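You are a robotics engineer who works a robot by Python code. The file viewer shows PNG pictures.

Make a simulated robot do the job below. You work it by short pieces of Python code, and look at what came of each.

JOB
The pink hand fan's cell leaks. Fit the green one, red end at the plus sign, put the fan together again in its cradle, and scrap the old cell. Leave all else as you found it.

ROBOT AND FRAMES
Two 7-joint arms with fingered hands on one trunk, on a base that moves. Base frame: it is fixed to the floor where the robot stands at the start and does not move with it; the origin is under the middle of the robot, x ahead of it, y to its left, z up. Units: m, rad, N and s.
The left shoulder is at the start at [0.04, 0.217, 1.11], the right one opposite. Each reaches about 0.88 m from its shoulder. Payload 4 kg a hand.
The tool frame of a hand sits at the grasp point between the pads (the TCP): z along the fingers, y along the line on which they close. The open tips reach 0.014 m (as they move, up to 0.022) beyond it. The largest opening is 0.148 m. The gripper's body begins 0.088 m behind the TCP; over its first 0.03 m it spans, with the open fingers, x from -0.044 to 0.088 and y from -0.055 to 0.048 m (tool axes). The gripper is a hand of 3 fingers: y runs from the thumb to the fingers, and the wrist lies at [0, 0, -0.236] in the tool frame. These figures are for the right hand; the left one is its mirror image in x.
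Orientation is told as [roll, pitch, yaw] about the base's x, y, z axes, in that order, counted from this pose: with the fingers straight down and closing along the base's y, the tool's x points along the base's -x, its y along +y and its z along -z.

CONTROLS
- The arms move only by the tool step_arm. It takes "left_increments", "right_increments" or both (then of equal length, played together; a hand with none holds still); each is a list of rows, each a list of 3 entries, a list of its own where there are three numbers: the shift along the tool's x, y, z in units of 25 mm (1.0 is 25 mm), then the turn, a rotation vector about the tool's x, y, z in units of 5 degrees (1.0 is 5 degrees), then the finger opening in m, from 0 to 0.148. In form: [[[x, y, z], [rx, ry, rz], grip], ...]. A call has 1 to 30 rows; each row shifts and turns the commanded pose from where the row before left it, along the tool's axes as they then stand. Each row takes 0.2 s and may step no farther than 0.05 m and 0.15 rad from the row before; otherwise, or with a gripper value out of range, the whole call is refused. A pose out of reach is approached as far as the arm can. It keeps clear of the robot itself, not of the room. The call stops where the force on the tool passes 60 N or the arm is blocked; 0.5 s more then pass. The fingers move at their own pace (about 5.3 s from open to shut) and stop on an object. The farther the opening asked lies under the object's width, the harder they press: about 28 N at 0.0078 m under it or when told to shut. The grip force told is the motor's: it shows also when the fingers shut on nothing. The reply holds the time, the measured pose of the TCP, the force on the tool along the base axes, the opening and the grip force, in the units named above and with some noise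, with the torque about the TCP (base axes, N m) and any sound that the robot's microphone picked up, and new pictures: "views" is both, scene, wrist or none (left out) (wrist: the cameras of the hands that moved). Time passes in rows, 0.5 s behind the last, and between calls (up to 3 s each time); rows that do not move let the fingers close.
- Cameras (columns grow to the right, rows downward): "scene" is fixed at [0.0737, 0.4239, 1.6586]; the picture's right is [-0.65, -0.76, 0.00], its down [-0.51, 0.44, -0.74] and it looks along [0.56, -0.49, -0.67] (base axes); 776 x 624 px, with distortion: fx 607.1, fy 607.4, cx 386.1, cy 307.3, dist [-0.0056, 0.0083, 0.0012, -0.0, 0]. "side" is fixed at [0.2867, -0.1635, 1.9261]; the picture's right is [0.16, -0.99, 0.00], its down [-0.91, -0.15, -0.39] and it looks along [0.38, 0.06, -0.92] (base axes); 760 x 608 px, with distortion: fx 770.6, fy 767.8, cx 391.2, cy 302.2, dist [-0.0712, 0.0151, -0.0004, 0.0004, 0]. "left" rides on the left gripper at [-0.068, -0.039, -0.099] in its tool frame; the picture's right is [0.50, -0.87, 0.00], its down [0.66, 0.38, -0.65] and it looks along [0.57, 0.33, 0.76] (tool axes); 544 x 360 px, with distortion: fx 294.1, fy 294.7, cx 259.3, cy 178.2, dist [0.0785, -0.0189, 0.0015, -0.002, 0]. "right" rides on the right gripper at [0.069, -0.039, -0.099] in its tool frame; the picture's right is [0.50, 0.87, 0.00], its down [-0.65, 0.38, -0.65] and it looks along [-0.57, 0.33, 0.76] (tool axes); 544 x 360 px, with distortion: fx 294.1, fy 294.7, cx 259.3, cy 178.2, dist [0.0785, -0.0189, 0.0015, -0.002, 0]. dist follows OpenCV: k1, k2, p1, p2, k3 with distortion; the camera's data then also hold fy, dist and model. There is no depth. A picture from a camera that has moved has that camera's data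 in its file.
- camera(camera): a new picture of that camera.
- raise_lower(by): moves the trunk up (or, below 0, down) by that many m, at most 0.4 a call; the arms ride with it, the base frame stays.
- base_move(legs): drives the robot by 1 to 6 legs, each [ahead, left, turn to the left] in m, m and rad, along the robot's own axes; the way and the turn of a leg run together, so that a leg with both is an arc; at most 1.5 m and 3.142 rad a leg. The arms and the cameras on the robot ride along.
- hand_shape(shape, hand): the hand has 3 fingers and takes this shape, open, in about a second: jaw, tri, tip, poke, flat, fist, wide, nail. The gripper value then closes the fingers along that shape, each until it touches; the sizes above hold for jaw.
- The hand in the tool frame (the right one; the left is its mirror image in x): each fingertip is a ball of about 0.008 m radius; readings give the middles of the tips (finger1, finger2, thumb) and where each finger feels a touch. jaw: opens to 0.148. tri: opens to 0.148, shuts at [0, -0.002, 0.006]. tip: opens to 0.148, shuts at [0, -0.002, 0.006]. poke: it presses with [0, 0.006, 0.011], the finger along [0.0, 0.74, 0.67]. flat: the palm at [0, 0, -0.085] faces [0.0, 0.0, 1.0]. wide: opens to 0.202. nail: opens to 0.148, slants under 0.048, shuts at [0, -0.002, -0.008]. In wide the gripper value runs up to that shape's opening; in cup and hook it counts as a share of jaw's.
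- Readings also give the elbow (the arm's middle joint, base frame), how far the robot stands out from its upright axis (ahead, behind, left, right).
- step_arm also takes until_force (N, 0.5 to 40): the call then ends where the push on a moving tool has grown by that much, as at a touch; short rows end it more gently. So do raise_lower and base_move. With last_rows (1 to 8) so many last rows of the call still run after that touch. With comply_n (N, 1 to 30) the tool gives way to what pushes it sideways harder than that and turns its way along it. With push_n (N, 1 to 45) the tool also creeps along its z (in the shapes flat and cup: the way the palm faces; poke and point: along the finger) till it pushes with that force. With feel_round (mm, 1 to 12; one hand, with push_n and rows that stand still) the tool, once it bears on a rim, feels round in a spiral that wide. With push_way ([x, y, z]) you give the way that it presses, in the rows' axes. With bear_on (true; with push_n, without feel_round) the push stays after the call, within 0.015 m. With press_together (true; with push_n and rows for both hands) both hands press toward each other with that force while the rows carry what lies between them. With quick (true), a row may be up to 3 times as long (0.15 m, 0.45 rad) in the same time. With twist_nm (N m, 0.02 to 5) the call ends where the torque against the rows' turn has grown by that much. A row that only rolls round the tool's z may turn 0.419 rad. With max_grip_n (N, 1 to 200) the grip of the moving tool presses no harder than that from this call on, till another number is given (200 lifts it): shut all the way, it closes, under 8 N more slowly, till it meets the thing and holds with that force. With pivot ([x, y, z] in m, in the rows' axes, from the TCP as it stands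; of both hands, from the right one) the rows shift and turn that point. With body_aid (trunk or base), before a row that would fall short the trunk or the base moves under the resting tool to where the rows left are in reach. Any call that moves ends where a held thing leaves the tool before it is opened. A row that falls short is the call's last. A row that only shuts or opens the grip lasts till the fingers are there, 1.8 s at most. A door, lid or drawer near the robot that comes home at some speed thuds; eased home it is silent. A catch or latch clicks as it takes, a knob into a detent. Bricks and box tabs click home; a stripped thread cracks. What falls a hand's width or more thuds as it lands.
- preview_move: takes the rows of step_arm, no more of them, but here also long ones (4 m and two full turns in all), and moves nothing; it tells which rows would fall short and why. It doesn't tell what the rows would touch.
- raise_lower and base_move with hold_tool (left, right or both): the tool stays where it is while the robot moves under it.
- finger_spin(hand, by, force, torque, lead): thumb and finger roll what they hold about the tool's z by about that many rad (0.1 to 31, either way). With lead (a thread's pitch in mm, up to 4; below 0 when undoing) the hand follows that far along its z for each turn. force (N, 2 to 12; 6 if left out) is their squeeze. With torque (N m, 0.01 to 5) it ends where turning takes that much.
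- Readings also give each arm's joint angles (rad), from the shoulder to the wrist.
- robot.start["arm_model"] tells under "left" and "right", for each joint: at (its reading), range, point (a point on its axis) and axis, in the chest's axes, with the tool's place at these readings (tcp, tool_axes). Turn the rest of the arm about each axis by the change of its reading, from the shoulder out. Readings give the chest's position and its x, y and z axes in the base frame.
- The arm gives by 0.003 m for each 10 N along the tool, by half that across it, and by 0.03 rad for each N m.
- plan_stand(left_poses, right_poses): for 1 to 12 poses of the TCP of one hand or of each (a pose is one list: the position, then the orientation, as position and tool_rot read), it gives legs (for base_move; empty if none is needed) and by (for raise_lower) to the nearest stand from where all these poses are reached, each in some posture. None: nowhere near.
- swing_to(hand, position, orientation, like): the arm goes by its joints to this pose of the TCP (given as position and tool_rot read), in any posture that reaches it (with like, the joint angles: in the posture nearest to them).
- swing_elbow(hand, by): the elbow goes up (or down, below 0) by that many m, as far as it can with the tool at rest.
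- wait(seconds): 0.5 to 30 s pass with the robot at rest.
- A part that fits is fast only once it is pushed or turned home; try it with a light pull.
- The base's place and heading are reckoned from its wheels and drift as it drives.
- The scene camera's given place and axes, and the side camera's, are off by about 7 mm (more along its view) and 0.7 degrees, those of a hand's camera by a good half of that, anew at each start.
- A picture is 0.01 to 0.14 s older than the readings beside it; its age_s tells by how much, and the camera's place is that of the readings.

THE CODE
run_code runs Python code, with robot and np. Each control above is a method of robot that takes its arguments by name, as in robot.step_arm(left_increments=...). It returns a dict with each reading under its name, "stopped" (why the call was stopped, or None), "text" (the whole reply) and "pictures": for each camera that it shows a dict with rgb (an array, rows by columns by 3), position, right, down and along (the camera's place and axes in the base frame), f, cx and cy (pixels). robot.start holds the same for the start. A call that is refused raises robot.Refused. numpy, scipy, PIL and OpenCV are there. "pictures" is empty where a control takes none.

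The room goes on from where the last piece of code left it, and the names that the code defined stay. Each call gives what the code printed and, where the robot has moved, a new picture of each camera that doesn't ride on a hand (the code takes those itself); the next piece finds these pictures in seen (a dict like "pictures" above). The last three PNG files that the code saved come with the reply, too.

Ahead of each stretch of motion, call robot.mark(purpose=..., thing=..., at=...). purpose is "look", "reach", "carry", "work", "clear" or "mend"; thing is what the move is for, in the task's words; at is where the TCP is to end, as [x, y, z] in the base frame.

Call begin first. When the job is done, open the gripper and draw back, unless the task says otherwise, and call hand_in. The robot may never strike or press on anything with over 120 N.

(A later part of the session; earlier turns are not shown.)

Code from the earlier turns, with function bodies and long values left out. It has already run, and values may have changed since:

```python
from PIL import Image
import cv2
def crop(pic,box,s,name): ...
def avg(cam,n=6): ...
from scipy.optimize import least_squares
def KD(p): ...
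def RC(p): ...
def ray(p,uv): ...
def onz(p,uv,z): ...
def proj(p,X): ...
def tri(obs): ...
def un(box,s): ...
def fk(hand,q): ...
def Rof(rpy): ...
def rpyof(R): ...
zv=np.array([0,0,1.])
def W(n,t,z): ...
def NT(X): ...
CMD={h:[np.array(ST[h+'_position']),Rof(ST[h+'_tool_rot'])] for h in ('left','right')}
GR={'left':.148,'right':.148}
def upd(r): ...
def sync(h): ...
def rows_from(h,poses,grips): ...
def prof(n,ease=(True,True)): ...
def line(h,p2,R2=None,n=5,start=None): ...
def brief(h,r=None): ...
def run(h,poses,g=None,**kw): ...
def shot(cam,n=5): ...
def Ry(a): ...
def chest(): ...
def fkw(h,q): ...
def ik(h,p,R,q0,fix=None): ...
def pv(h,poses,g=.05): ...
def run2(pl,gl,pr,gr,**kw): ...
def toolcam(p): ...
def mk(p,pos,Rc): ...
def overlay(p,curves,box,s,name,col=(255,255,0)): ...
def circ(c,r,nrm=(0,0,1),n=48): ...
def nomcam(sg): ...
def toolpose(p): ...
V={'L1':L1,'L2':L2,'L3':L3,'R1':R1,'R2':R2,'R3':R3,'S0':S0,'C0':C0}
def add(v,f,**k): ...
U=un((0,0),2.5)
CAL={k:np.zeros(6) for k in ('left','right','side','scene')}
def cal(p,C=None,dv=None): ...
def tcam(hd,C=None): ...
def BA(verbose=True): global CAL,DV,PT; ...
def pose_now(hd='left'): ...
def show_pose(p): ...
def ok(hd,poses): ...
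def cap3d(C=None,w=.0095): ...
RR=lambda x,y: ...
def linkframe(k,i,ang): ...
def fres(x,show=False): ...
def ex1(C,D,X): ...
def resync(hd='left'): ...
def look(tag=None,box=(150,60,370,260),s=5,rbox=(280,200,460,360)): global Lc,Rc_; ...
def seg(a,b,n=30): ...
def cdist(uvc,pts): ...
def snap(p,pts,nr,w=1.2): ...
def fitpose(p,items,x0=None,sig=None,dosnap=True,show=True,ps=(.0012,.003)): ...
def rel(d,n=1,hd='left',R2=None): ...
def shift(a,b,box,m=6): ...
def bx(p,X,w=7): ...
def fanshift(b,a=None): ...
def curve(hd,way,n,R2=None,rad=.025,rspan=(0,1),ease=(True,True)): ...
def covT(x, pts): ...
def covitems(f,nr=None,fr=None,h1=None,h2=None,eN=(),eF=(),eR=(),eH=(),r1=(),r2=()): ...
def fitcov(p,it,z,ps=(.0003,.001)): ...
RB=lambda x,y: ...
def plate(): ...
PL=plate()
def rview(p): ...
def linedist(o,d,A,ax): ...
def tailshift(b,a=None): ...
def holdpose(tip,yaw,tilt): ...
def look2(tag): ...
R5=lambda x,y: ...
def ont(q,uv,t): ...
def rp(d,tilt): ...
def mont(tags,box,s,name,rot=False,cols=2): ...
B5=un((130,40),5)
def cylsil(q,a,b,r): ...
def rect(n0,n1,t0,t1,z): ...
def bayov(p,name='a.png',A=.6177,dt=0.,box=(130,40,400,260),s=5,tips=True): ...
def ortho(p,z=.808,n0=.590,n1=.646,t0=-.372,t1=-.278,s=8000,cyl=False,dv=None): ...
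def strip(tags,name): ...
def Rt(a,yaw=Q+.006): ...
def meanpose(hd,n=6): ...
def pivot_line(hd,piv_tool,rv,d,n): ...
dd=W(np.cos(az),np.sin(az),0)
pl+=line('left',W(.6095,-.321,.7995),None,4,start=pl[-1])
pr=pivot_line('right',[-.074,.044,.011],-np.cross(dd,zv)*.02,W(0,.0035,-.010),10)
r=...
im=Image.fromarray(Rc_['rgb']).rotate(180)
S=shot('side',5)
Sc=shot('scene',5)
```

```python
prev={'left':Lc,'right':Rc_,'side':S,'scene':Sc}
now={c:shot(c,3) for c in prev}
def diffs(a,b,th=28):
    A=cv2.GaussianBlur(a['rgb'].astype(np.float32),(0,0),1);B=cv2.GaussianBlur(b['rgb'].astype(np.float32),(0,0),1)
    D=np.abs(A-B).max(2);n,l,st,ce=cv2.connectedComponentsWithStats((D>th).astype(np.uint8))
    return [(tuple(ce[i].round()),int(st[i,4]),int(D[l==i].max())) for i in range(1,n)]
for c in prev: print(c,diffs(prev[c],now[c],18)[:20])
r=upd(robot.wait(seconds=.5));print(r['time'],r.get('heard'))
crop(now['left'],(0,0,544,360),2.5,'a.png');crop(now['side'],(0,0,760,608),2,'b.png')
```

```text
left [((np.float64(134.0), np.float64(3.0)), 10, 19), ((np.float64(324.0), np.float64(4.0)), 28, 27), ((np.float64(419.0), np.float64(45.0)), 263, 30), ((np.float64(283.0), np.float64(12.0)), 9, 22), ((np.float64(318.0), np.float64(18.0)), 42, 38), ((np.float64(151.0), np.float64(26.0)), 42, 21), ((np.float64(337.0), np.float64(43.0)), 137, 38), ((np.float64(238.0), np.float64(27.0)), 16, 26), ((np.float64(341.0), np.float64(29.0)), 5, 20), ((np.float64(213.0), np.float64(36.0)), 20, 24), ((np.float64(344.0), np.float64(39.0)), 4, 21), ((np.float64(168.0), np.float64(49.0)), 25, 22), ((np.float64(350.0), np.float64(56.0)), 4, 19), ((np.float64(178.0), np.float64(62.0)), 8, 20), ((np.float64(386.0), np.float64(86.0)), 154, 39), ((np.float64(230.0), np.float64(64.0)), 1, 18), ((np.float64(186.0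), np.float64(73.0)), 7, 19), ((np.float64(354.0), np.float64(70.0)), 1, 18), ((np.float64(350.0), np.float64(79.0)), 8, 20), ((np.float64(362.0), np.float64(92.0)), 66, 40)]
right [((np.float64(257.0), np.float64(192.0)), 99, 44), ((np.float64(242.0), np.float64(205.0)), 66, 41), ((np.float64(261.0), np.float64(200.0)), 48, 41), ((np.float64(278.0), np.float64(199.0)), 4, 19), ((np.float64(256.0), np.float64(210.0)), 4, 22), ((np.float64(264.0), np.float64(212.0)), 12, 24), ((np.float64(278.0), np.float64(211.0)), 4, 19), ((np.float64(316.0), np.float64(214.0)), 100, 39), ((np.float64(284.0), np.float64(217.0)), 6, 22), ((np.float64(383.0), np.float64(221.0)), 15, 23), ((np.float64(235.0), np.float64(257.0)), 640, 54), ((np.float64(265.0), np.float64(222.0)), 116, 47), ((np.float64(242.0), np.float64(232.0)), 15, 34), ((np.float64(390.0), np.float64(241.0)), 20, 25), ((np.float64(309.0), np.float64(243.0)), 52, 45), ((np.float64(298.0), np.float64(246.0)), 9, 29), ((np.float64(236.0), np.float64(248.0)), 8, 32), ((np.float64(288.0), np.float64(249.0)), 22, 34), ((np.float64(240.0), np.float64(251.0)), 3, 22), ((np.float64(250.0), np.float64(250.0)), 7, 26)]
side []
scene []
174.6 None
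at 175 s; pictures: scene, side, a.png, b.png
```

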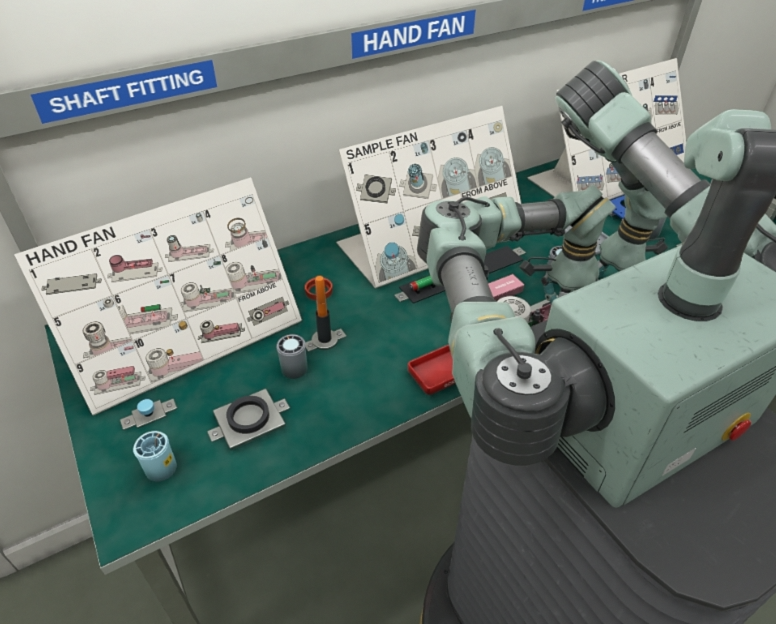

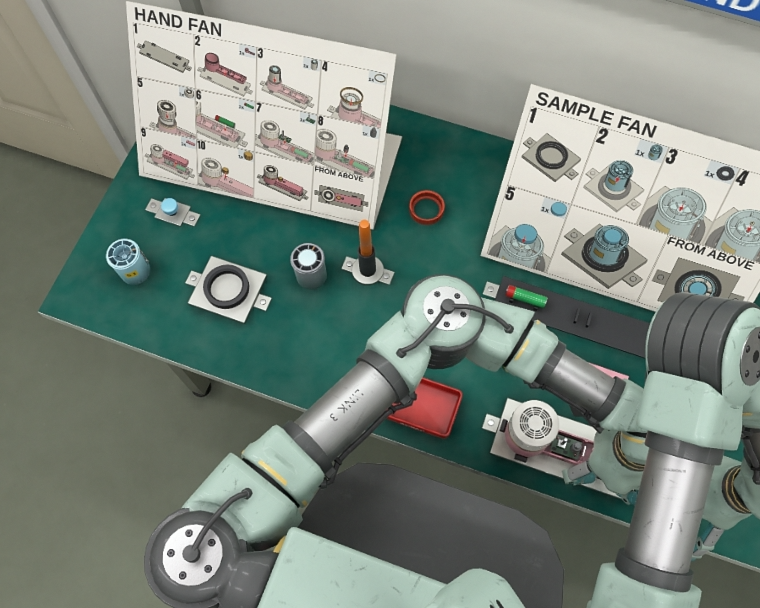

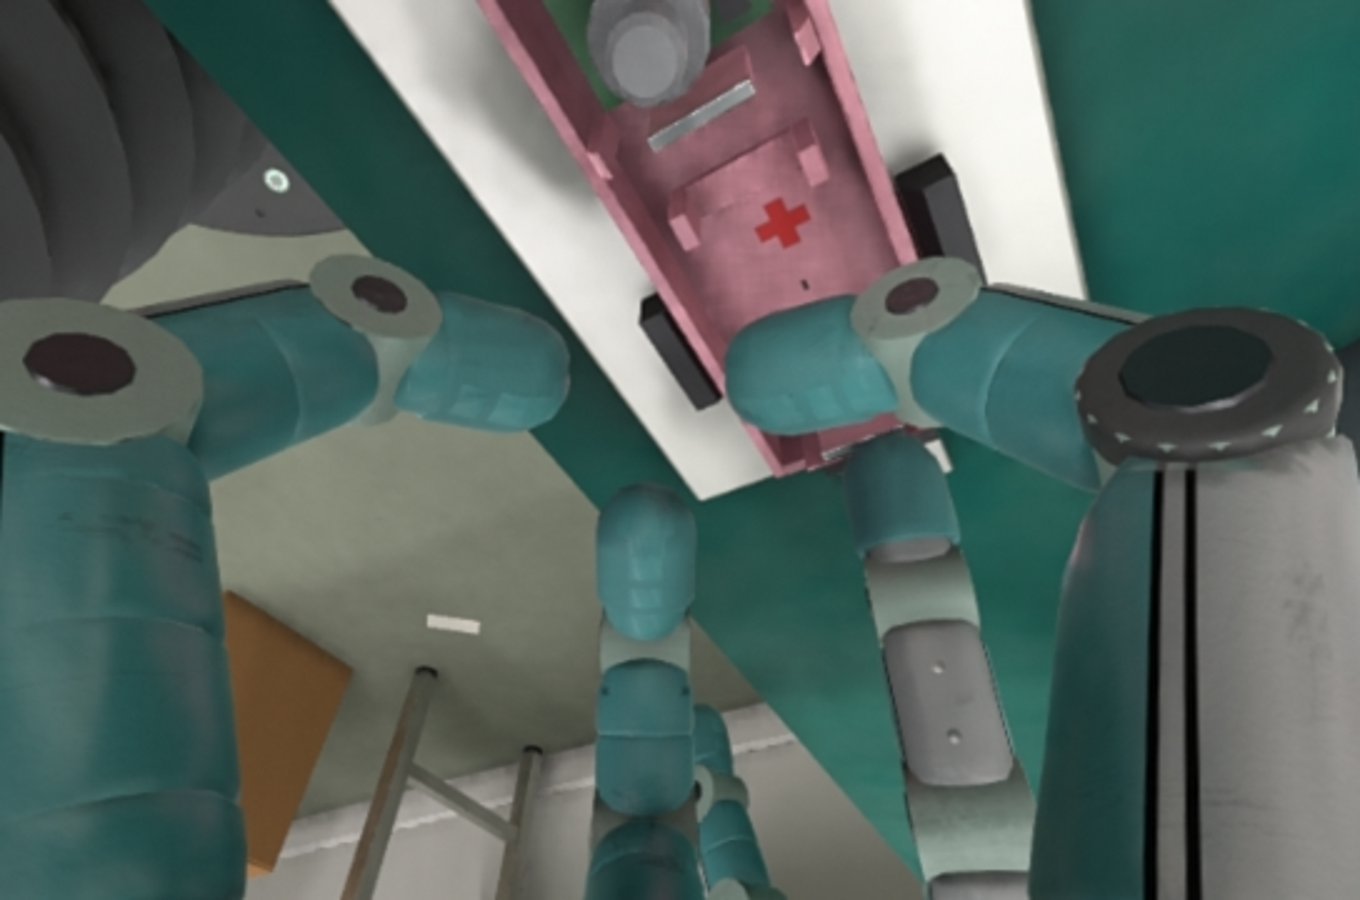

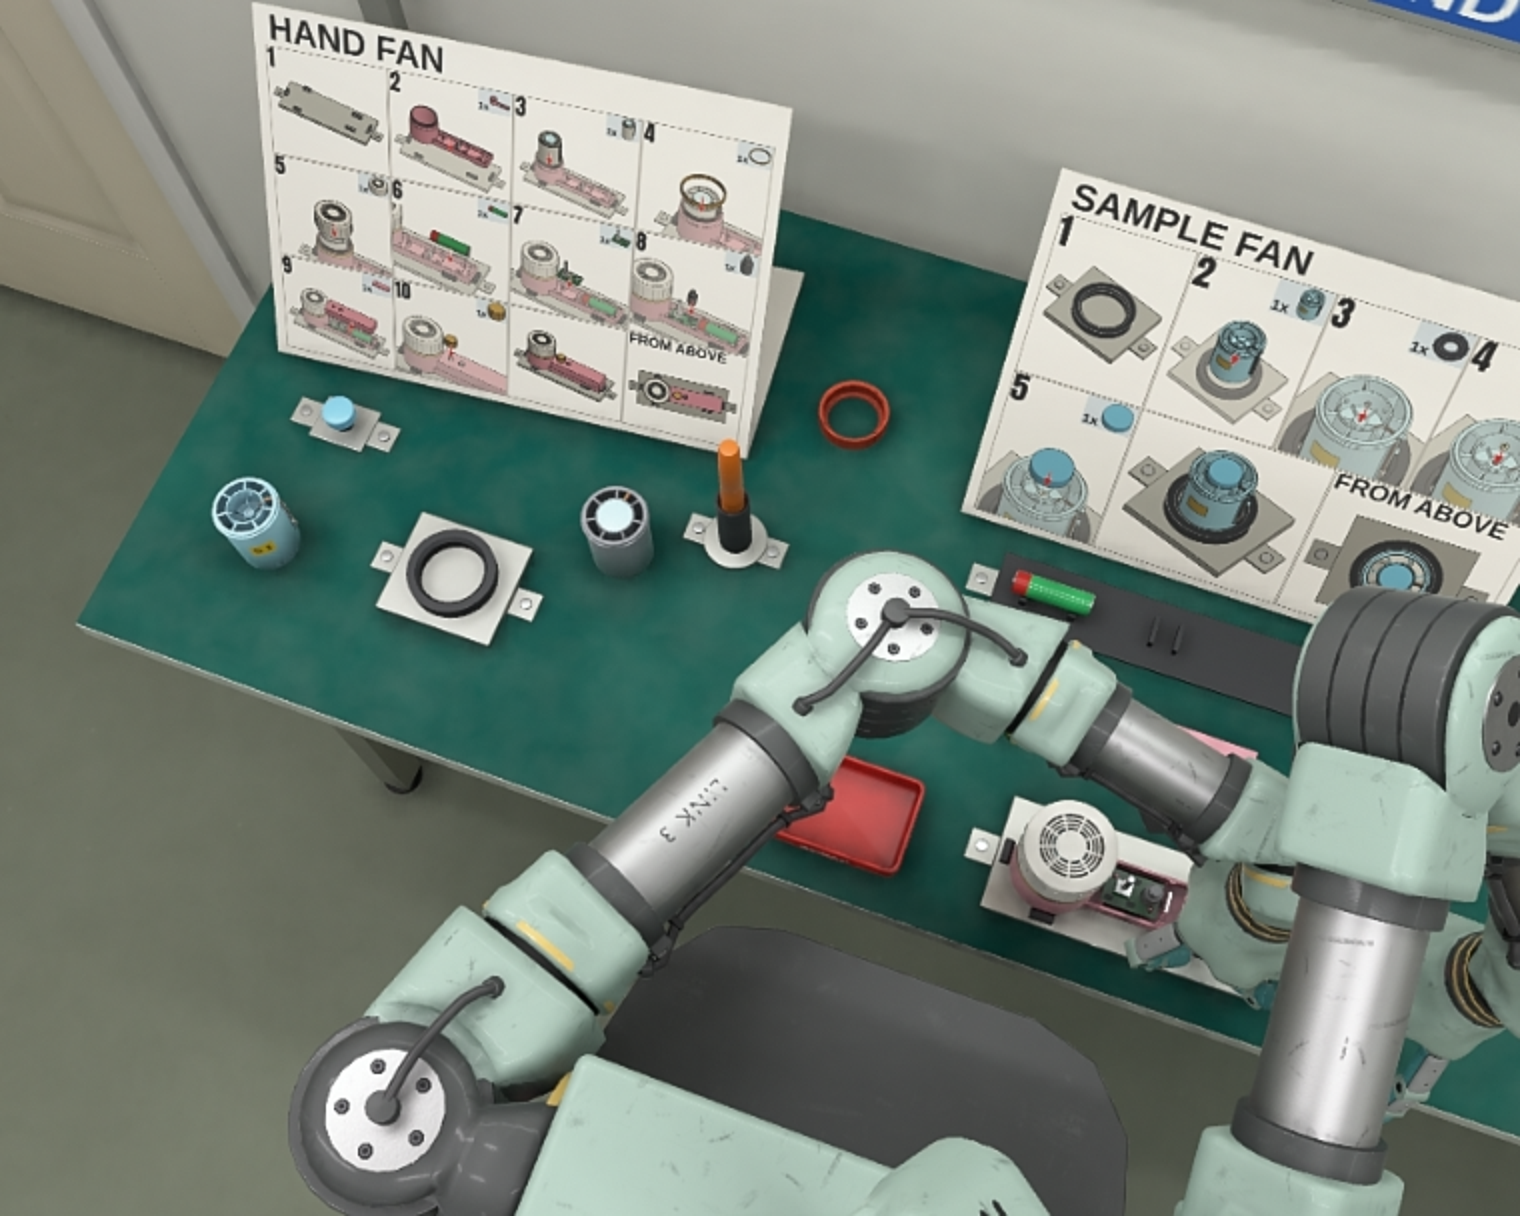

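```python
print(CAL.keys())
am=robot.start['arm_model']['right'];print(am)
S=shot('side',8)
for nm,p_ in (('a',S),('b',V['L2']),('c',now['right'])):
    q=cal(p_);c=proj(q,W(.827,-.14,.80))[0];print(nm,c)
    h=45
    box=tuple(int(v) for v in (c[0]-h,c[1]-h*.7,c[0]+h,c[1]+h*.7))
    overlay(q,cylsil(q,W(.827,-.108,.80),W(.827,-.171,.80),.009),box,12,nm+'.png');print(box)
```

```text
dict_keys(['left', 'right', 'side', 'scene'])
{'at': [1.77099, 0.40998, 1.31912, 2.0169, 0.66235, 2.0183, -1.55945], 'range': [[-1.15192, 2.96706], [-0.40143, 2.56563], [-2.56563, 2.56563], [0.03491, 2.51327], [-2.86234, 2.86234], [-2.86234, 2.86234], [-3.00197, 3.00197]], 'point': [[0.0352, -0.1441, 0.0013], [0.0352, -0.2143, 0.0014], [0.1336, -0.2579, 0.0219], [0.3503, -0.3864, 0.0748], [0.3003, -0.4646, 0.0883], [0.1541, -0.5835, 0.1015], [0.1545, -0.5836, 0.0465]], 'axis': [[0.0, -1.0, 0.0021], [0.203, -0.002, -0.9792], [0.898, -0.3982, 0.187], [0.0994, -0.2305, -0.968], [-0.7741, -0.6291, 0.0703], [0.0136, -0.8674, -0.4975], [0.0076, -0.003, -1.0]], 'slides': [False, False, False, False, False, False, False], 'tcp': [0.1559, -0.5842, -0.1341], 'tool_axes': [[-1.0, 0.0, -0.0076], [0.0001, 1.0, -0.003], [0.0076, -0.003, -1.0]]}
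a [528.0052 295.6461]
(483, 264, 573, 327)
b [169.1526 -17.4206]
(124, -48, 214, 14)
c [137.7072 342.6893]
(92, 311, 182, 374)
at 175 s; pictures: a.png, b.png, c.png
```

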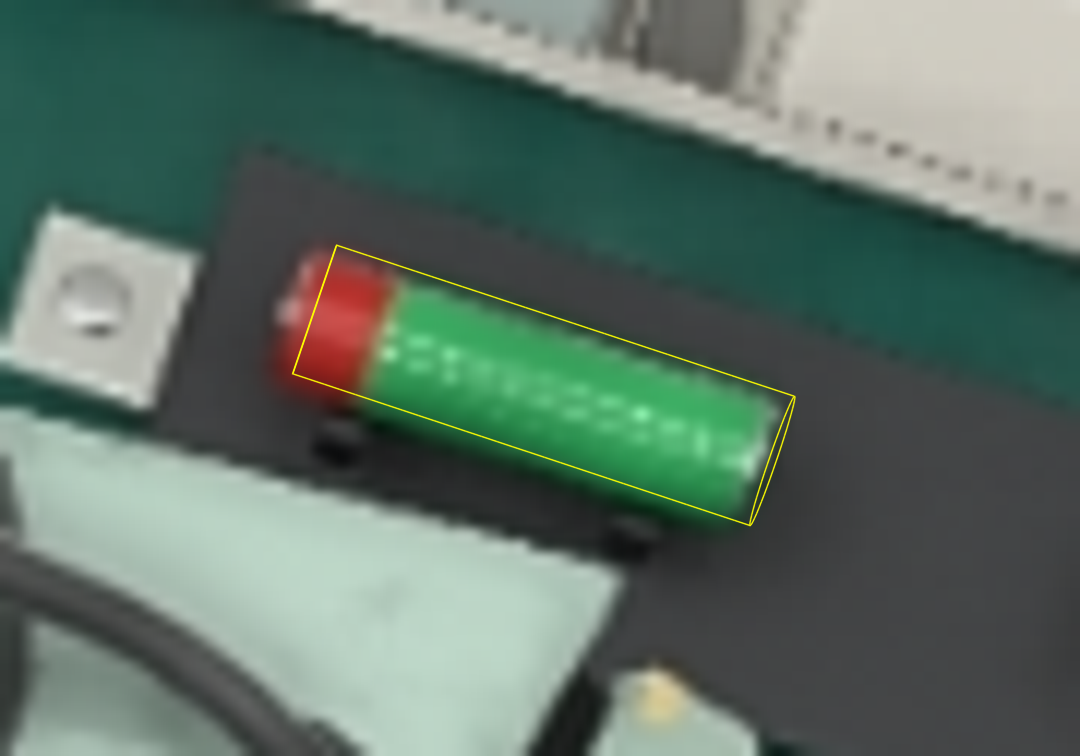

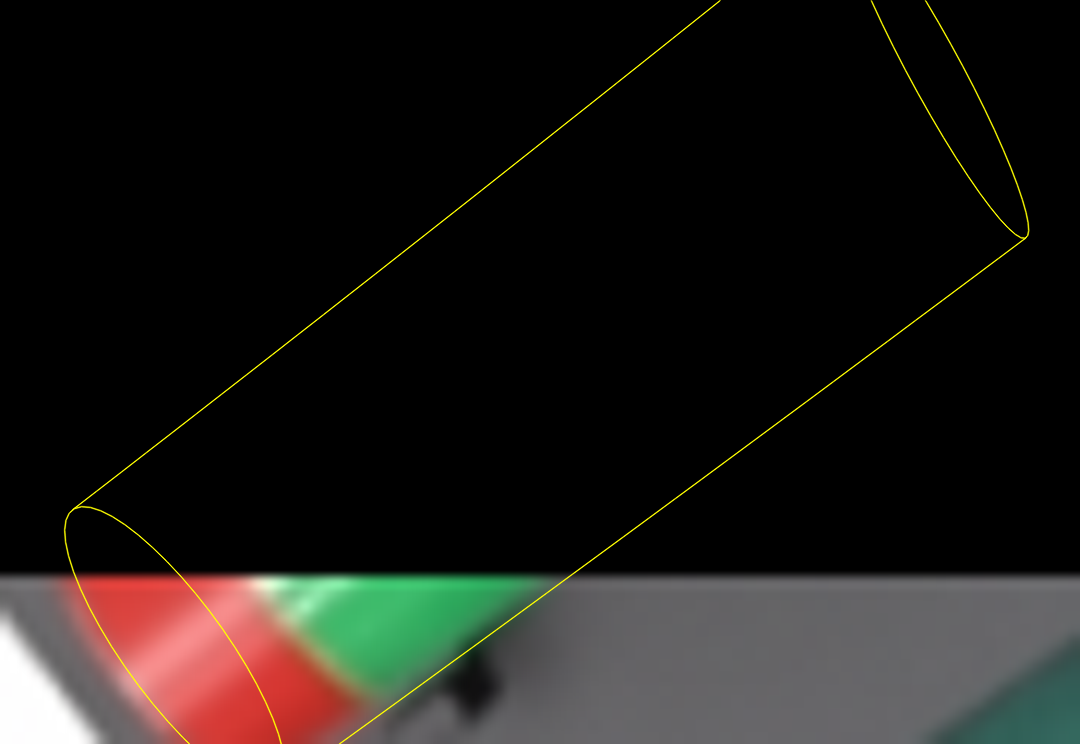

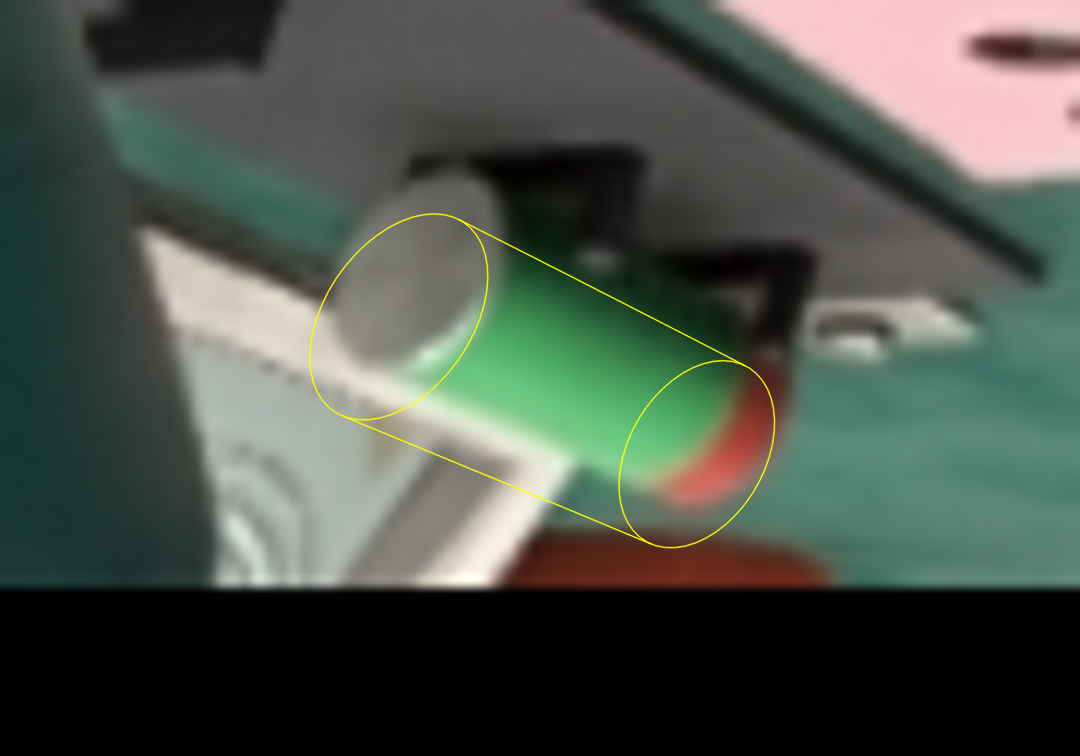

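```python
ua=un((483,264),12);uc=un((92,311),12);qs=cal(S);qr=cal(now['right'])
for nm,a,c in (('rear',(756,462),(418,272)),('front',(293,318),(712,412)),('post near rear top',(632,532),(600,255)),('post near front top',(340,435),(772,350))):
    X,e=tri([(qs,ua(*a)),(qr,uc(*c))]);print(nm,NT(X),e)
print('mat_nl check',proj(qr,PT['mat_nl']),uc(1040,280))
p=V['c21']
fitpose(p,[([PT['earR_f']],[B5(1252,738)]),([PT['plate_nr']],[B5(752,802)]),(PL['F'],[U(1032,20),U(1056,150),U(1080,280)]),(PL['N'],[B5(170,20),B5(380,305),B5(600,597)])])
q=cal(p,dv=p['dv'])
for nm,uv,z in (('front plate near rear corner',U(652,151),.807),('front plate far rear corner',U(753,93),.807),('front plate near front',U(647,139),.807),('rear plate near front',B5(992,707),.807),('rear plate near rear',B5(998,720),.807),('tail near corner',B5(903,753),.8015),('post near',B5(717,266),.8005),('post far',B5(973,132),.8005),('plus',B5(912,246),.788)):
    print(nm,NT(onz(q,uv,z)))
bayov(p,'a.png',A=.6168,dt=.001,box=(180,0,420,210),s=6,tips=False)
```

```text
rear [ 0.8277 -0.1692  0.7959] [array([-0.1,  0.1]), array([-0.2,  0.1])]
front [ 0.8271 -0.1059  0.7956] [array([ 0.1, -0.2]), array([ 0.3, -0.1])]
post near rear top [ 0.8148 -0.1571  0.7921] [array([ 0.2, -0.2]), array([ 0.4, -0.1])]
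post near front top [ 0.815  -0.1168  0.7922] [array([ 0.3, -0.3]), array([ 0.6, -0.2])]
mat_nl check [[178.5021 333.1221]] (178.16666666666669, 333.8333333333333)
res px [-0.4  0.6 -0.2 -0.3 -0.4 -0.   1.  -0.1  0.1  0.4]
vis pose [ 0.5903 -0.3202  0.816 ] [0.0506 0.0011 1.5739] dv [-0.      0.0002 -0.0003  0.0001 -0.0016 -0.002 ]
front plate near rear corner [ 0.6092 -0.2871  0.807 ]
front plate far rear corner [ 0.6245 -0.287   0.807 ]
front plate near front [ 0.6094 -0.2853  0.807 ]
rear plate near front [ 0.6097 -0.3523  0.807 ]
rear plate near rear [ 0.6096 -0.3542  0.807 ]
tail near corner [ 0.5981 -0.3594  0.8015]
post near [ 0.6059 -0.3027  0.8005]
post far [ 0.6276 -0.3025  0.8005]
plus [ 0.6189 -0.3147  0.788 ]
at 175 s; pictures: a.png
```

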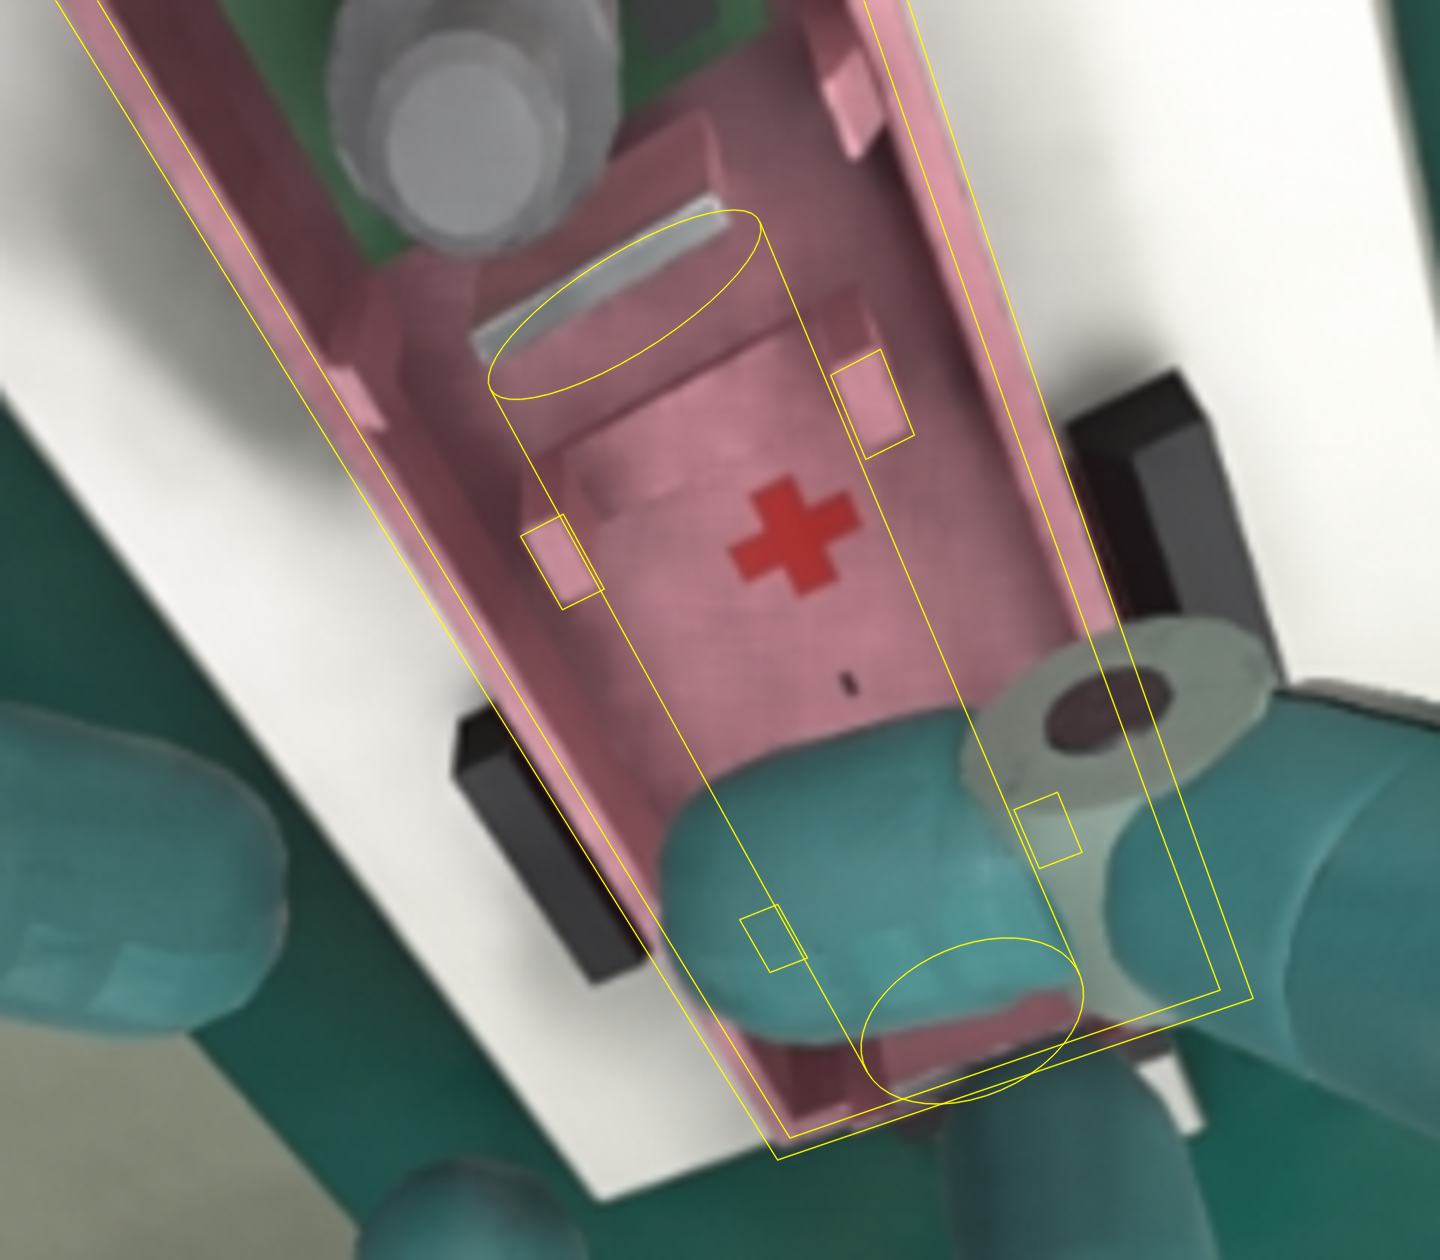

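```python
GC=np.array([.8274,-.1375,.7957])
robot.mark(purpose='reach',thing='green cell',at=list(W(.8166,-.1375,.791)))
pl=ok('left',curve('left',[W(.600,-.320,.888),W(.790,-.155,.892),W(.8160,-.1375,.822)],16,Rt(0),rad=.05,rspan=(0,.5)))
pr=ok('right',curve('right',[W(.603,-.452,.815),W(.60,-.48,.84),W(.54,-.52,.925)],16,Ry(.3),rad=.02,rspan=(.2,1)))
r=run2(pl,.046,pr,.148)
look('g1')
crop(Lc,(0,0,544,360),2.5,'a.png');crop(Rc_,(0,0,544,360),2.5,'b.png')
```

```text
Traceback (most recent call last):
  File "code100", line 3, in <module>
    pl=ok('left',curve('left',[W(.600,-.320,.888),W(.790,-.155,.892),W(.8160,-.1375,.822)],16,Rt(0),rad=.05,rspan=(0,.5)))
  File "code15", line 11, in ok
    if not t.startswith('every'): raise RuntimeError(t)
                                  ^^^^^^^^^^^^^^^^^^^^^
RuntimeError: left hand would fall short: row 2, 3 (row 2: the arm would meet the other arm; short by 0.009 m and 0.0 rad; another posture of the arm reaches the last pose; with body_aid the robot looks for a place from which the rows are in reach)
left fingertips at the last pose, as now bent (base frame): [[0.769, -0.266, 0.831], [0.761, -0.306, 0.831], [0.799, -0.292, 0.831]]
at 175 s; pictures: scene, side
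```

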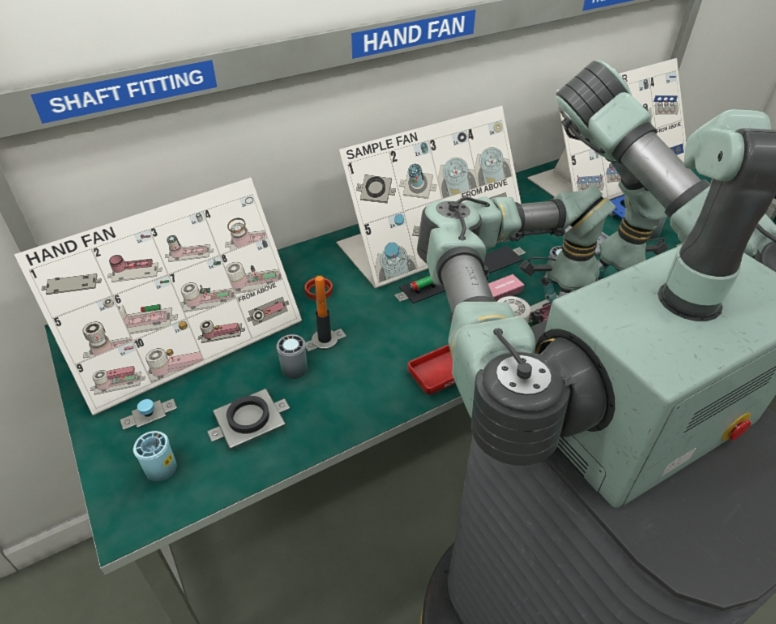

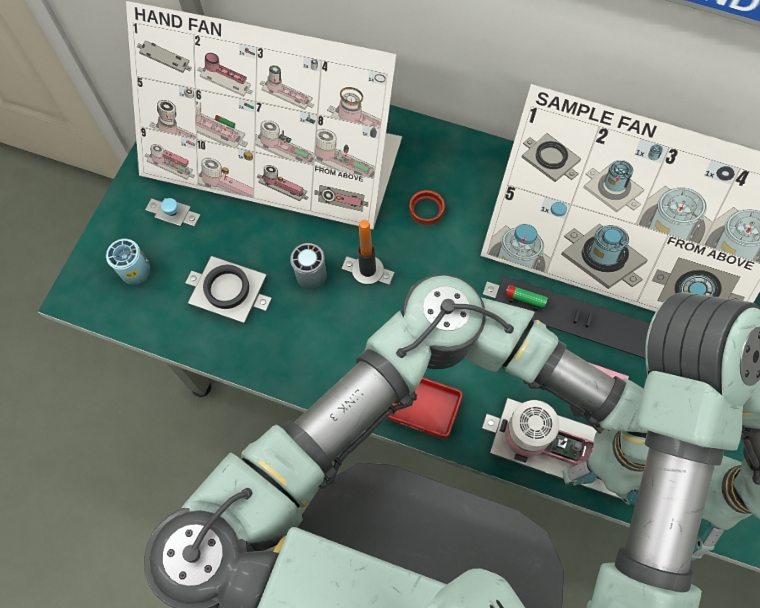

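```python
def ok2(pl,pr):
    t=robot.preview_move(left_increments=rows_from('left',pl,[GR['left']]*len(pl)),right_increments=rows_from('right',pr,[GR['right']]*len(pr)))['text']
    if not t.startswith('every'): raise RuntimeError(t)
pl=[tuple(CMD['left'])]*4+curve('left',[W(.625,-.315,.888),W(.790,-.155,.892),W(.8160,-.1375,.822)],16,Rt(0),rad=.05,rspan=(0,.5))
pr=curve('right',[W(.603,-.452,.815),W(.60,-.48,.84),W(.54,-.52,.925)],12,Ry(.3),rad=.02,rspan=(.2,1));pr+=[pr[-1]]*8
ok2(pl,pr)
r=run2(pl,.046,pr,.148)
look('g1')
crop(Lc,(0,0,544,360),2.5,'a.png');crop(Rc_,(0,0,544,360),2.5,'b.png')
```

```text
left t 179.2 ntz [ 0.8164 -0.1388  0.8231] cmd [ 0.816  -0.1375  0.822 ] rot [0.003, 0.001, 1.39] F [ 0.8 -0.7  0.5] M [0.01 0.   0.  ] w 0.0473 gf 0.1 stop None
right t 179.2 ntz [ 0.54   -0.5202  0.9267] cmd [ 0.54  -0.52   0.925] rot [-0.011, 0.0, 0.117] F [0.7 0.3 0.5] M [0.01 0.01 0.01] w 0.1474 gf 0.0 stop None
    {"left joints allow a turn about the tool's z of": [3.491, -2.793], "right joints allow a turn about the tool's z of": [5.061, -3.491]}
pose [ 0.817  -0.1392  0.8221] [0.0029 0.0022 1.577 ] cmd [ 0.816  -0.1375  0.822 ]
tips [[-0.0269, 0.0149, -0.0079], [0.0279, 0.015, -0.0078], [0.0, -0.0311, -0.0071]]
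at 179 s; pictures: scene, side, a.png, b.png
```

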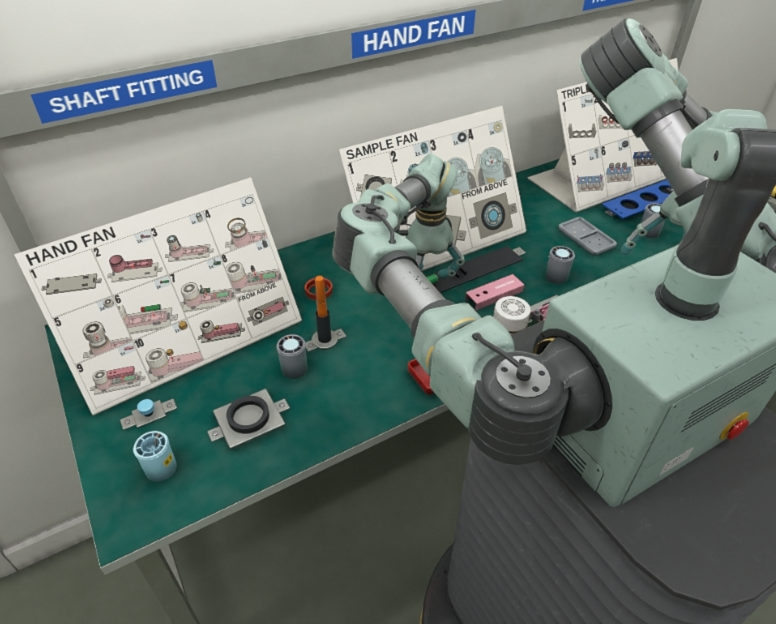

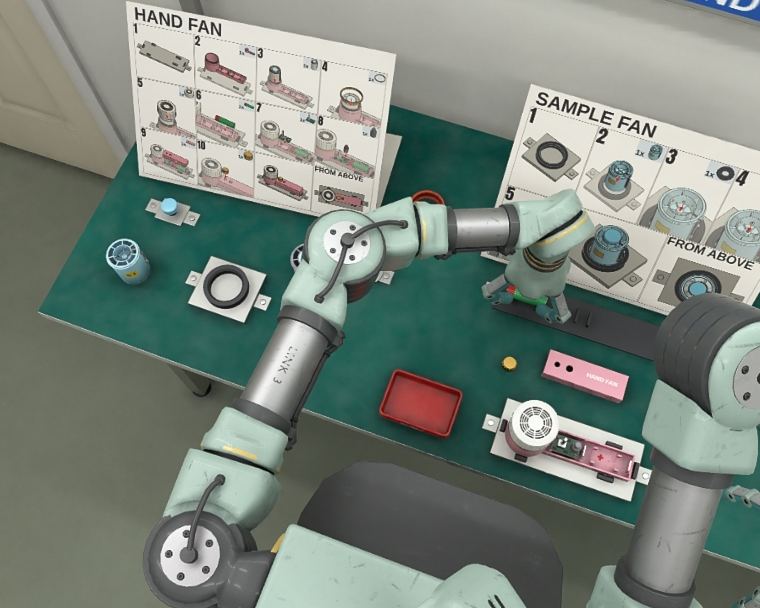

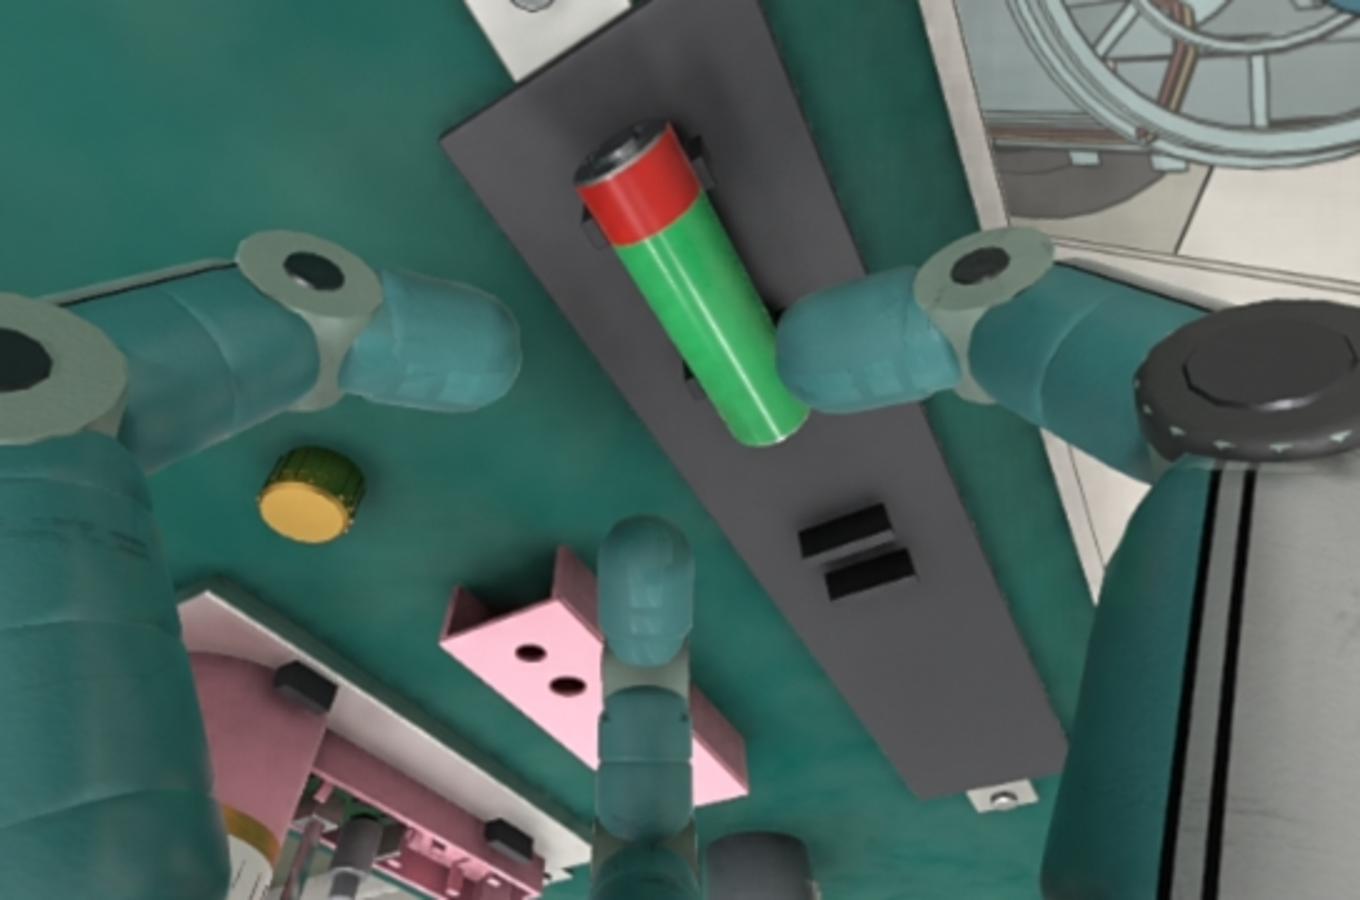

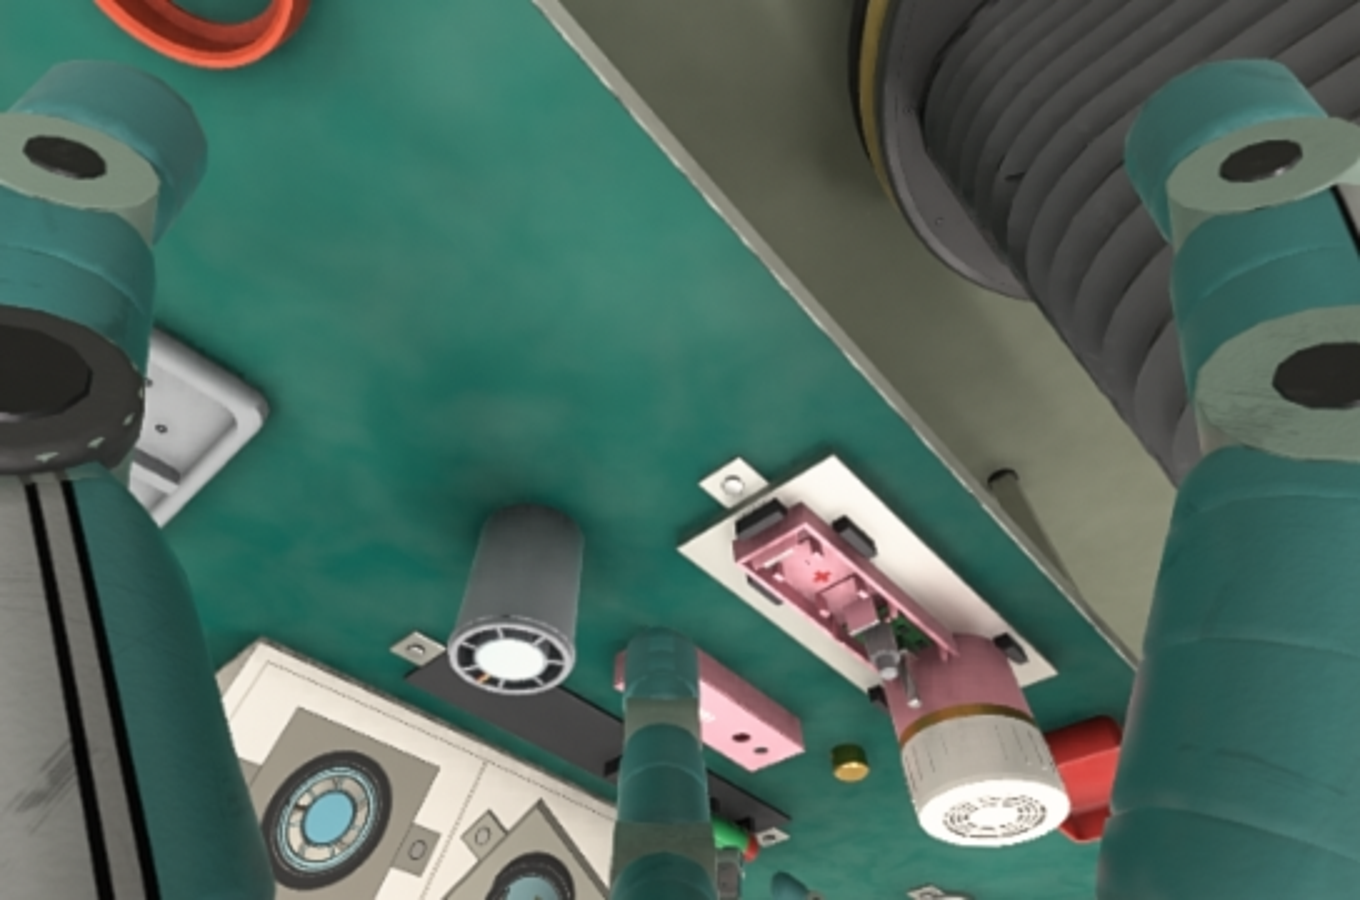

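```python
from scipy.ndimage import map_coordinates
def edge_snap(p,uv,nr,rng=2.5):
    img=p['rgb'].astype(float);ss=np.arange(-rng,rng+.01,.1);out=[];st=[]
    for a,n_ in zip(uv,nr):
        def samp(o):
            P_=a+np.outer(ss+o,n_);return np.stack([map_coordinates(img[...,k],[P_[:,1],P_[:,0]],order=1) for k in range(3)],1)
        g=np.linalg.norm(samp(.7)-samp(-.7),axis=1);i=g.argmax();w=np.clip(g-.7*g[i],0,None)*(abs(ss-ss[i])<1.3)
        out.append(a+n_*(w@ss/w.sum()));st.append(g[i])
    return np.array(out),np.array(st)
CL=.0635;CR=.009;BAND=.0115
def cell_curves(q,c,u,r=CR,L=CL,band=BAND,near=(.28,.9),far=(.28,.55),rear=True):
    a=c+u*L/2;b=c-u*L/2;v=q['position']-a;v-=u*(v@u);d=np.linalg.norm(v);v/=d;w=np.cross(u,v);cc=r/d;s=np.sqrt(1-cc*cc)
    cv=[]
    for k,rg in ((1,far),(-1,near)):
        o=r*(cc*v+k*s*w);cv.append(seg(a-u*L*rg[0]+o,a-u*L*rg[1]+o,10))
        cv.append(seg(a-u*L*.03+o,a-u*L*.15+o,4))
    th=np.linspace(-1,1,10);arc=r*(np.outer(np.cos(th),v)+np.outer(np.sin(th),w))
    cv+=[a-u*band+arc,a+arc]
    if rear: cv.append(b+arc)
    return cv
def fitcell(p,q,c0,u0,sig=(.004,.004,.004,.05,.05),free=False,name='a.png',box=(200,30,360,200),rngs=(5,2.5,1.5),**kw):
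    x=np.zeros(8);e1=W(1,0,0)
    def mod(x):
        u=u0+x[3]*e1+x[4]*zv;u=u/np.linalg.norm(u)
        return cell_curves(q,c0+W(*x[:3]),u,CR+x[5],CL+x[6],BAND+x[7],**kw),c0+W(*x[:3]),u
    sg=np.r_[sig,[.001 if free else 1e-6]*3]
    for rng in rngs:
        uvs=[proj(q,c_) for c_ in mod(x)[0]];N_=[]
        for uv in uvs:
            t_=np.gradient(uv,axis=0);t_/=np.linalg.norm(t_,axis=1)[:,None];N_.append(np.c_[-t_[:,1],t_[:,0]])
        uv=np.vstack(uvs);N_=np.vstack(N_);e,st=edge_snap(p,uv,N_,rng);w=(st>12)*1.
        f=lambda x:np.r_[w*((proj(q,np.vstack(mod(x)[0]))-e)*N_).sum(1)/.3,x/sg]
        so=least_squares(f,x,x_scale=sg,loss='soft_l1',f_scale=1);x=so.x
    cv,c,u=mod(x);overlay(q,cv,box,6,name)
    print('cell',NT(c),'axis',NT(u),'dims',x[5:]+[CR,CL,BAND],'res',np.median(abs(so.fun[:-8]))*.3,'+-',np.sqrt(np.diag(np.linalg.inv(so.jac.T@so.jac)))[:5])
    return c,u
def camat(p,pose):
    tc=tcam(p['cam']);t,R=pose;return mk(p,t+R@tc['position'],RC(tc)@R.T)
p=V['g1'];q=camat(p,CMD['left'])
c,u=fitcell(p,q,W(*GC),W(0,1,0),sig=(.003,.003,.0007,.05,.01),free=True)
for nm,uv in (('near front post: rear outer top',U(594,250)),('near rear post: front outer top',U(691,381)),('near rear rear',U(697,400))): print(nm,NT(onz(q,uv,.792)))
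print('mat_nl',NT(onz(q,U(440,140),.78)),NT(PT['mat_nl']))
S=shot('side',8);crop(S,(480,380,660,510),7,'b.png')
```

```text
cell [ 0.8276 -0.1386  0.7959] axis [-0.0025  1.      0.002 ] dims [0.0092 0.0639 0.0121] res 0.08896335784343623 +- [0.0001 0.0004 0.0007 0.0026 0.0086]
near front post: rear outer top [ 0.8135 -0.1213  0.792 ]
near rear post: front outer top [ 0.8156 -0.1567  0.792 ]
near rear rear [ 0.8144 -0.1619  0.792 ]
mat_nl [ 0.7966 -0.0944  0.78  ] [ 0.7965 -0.0927  0.78  ]
at 179 s; pictures: a.png, b.png
```

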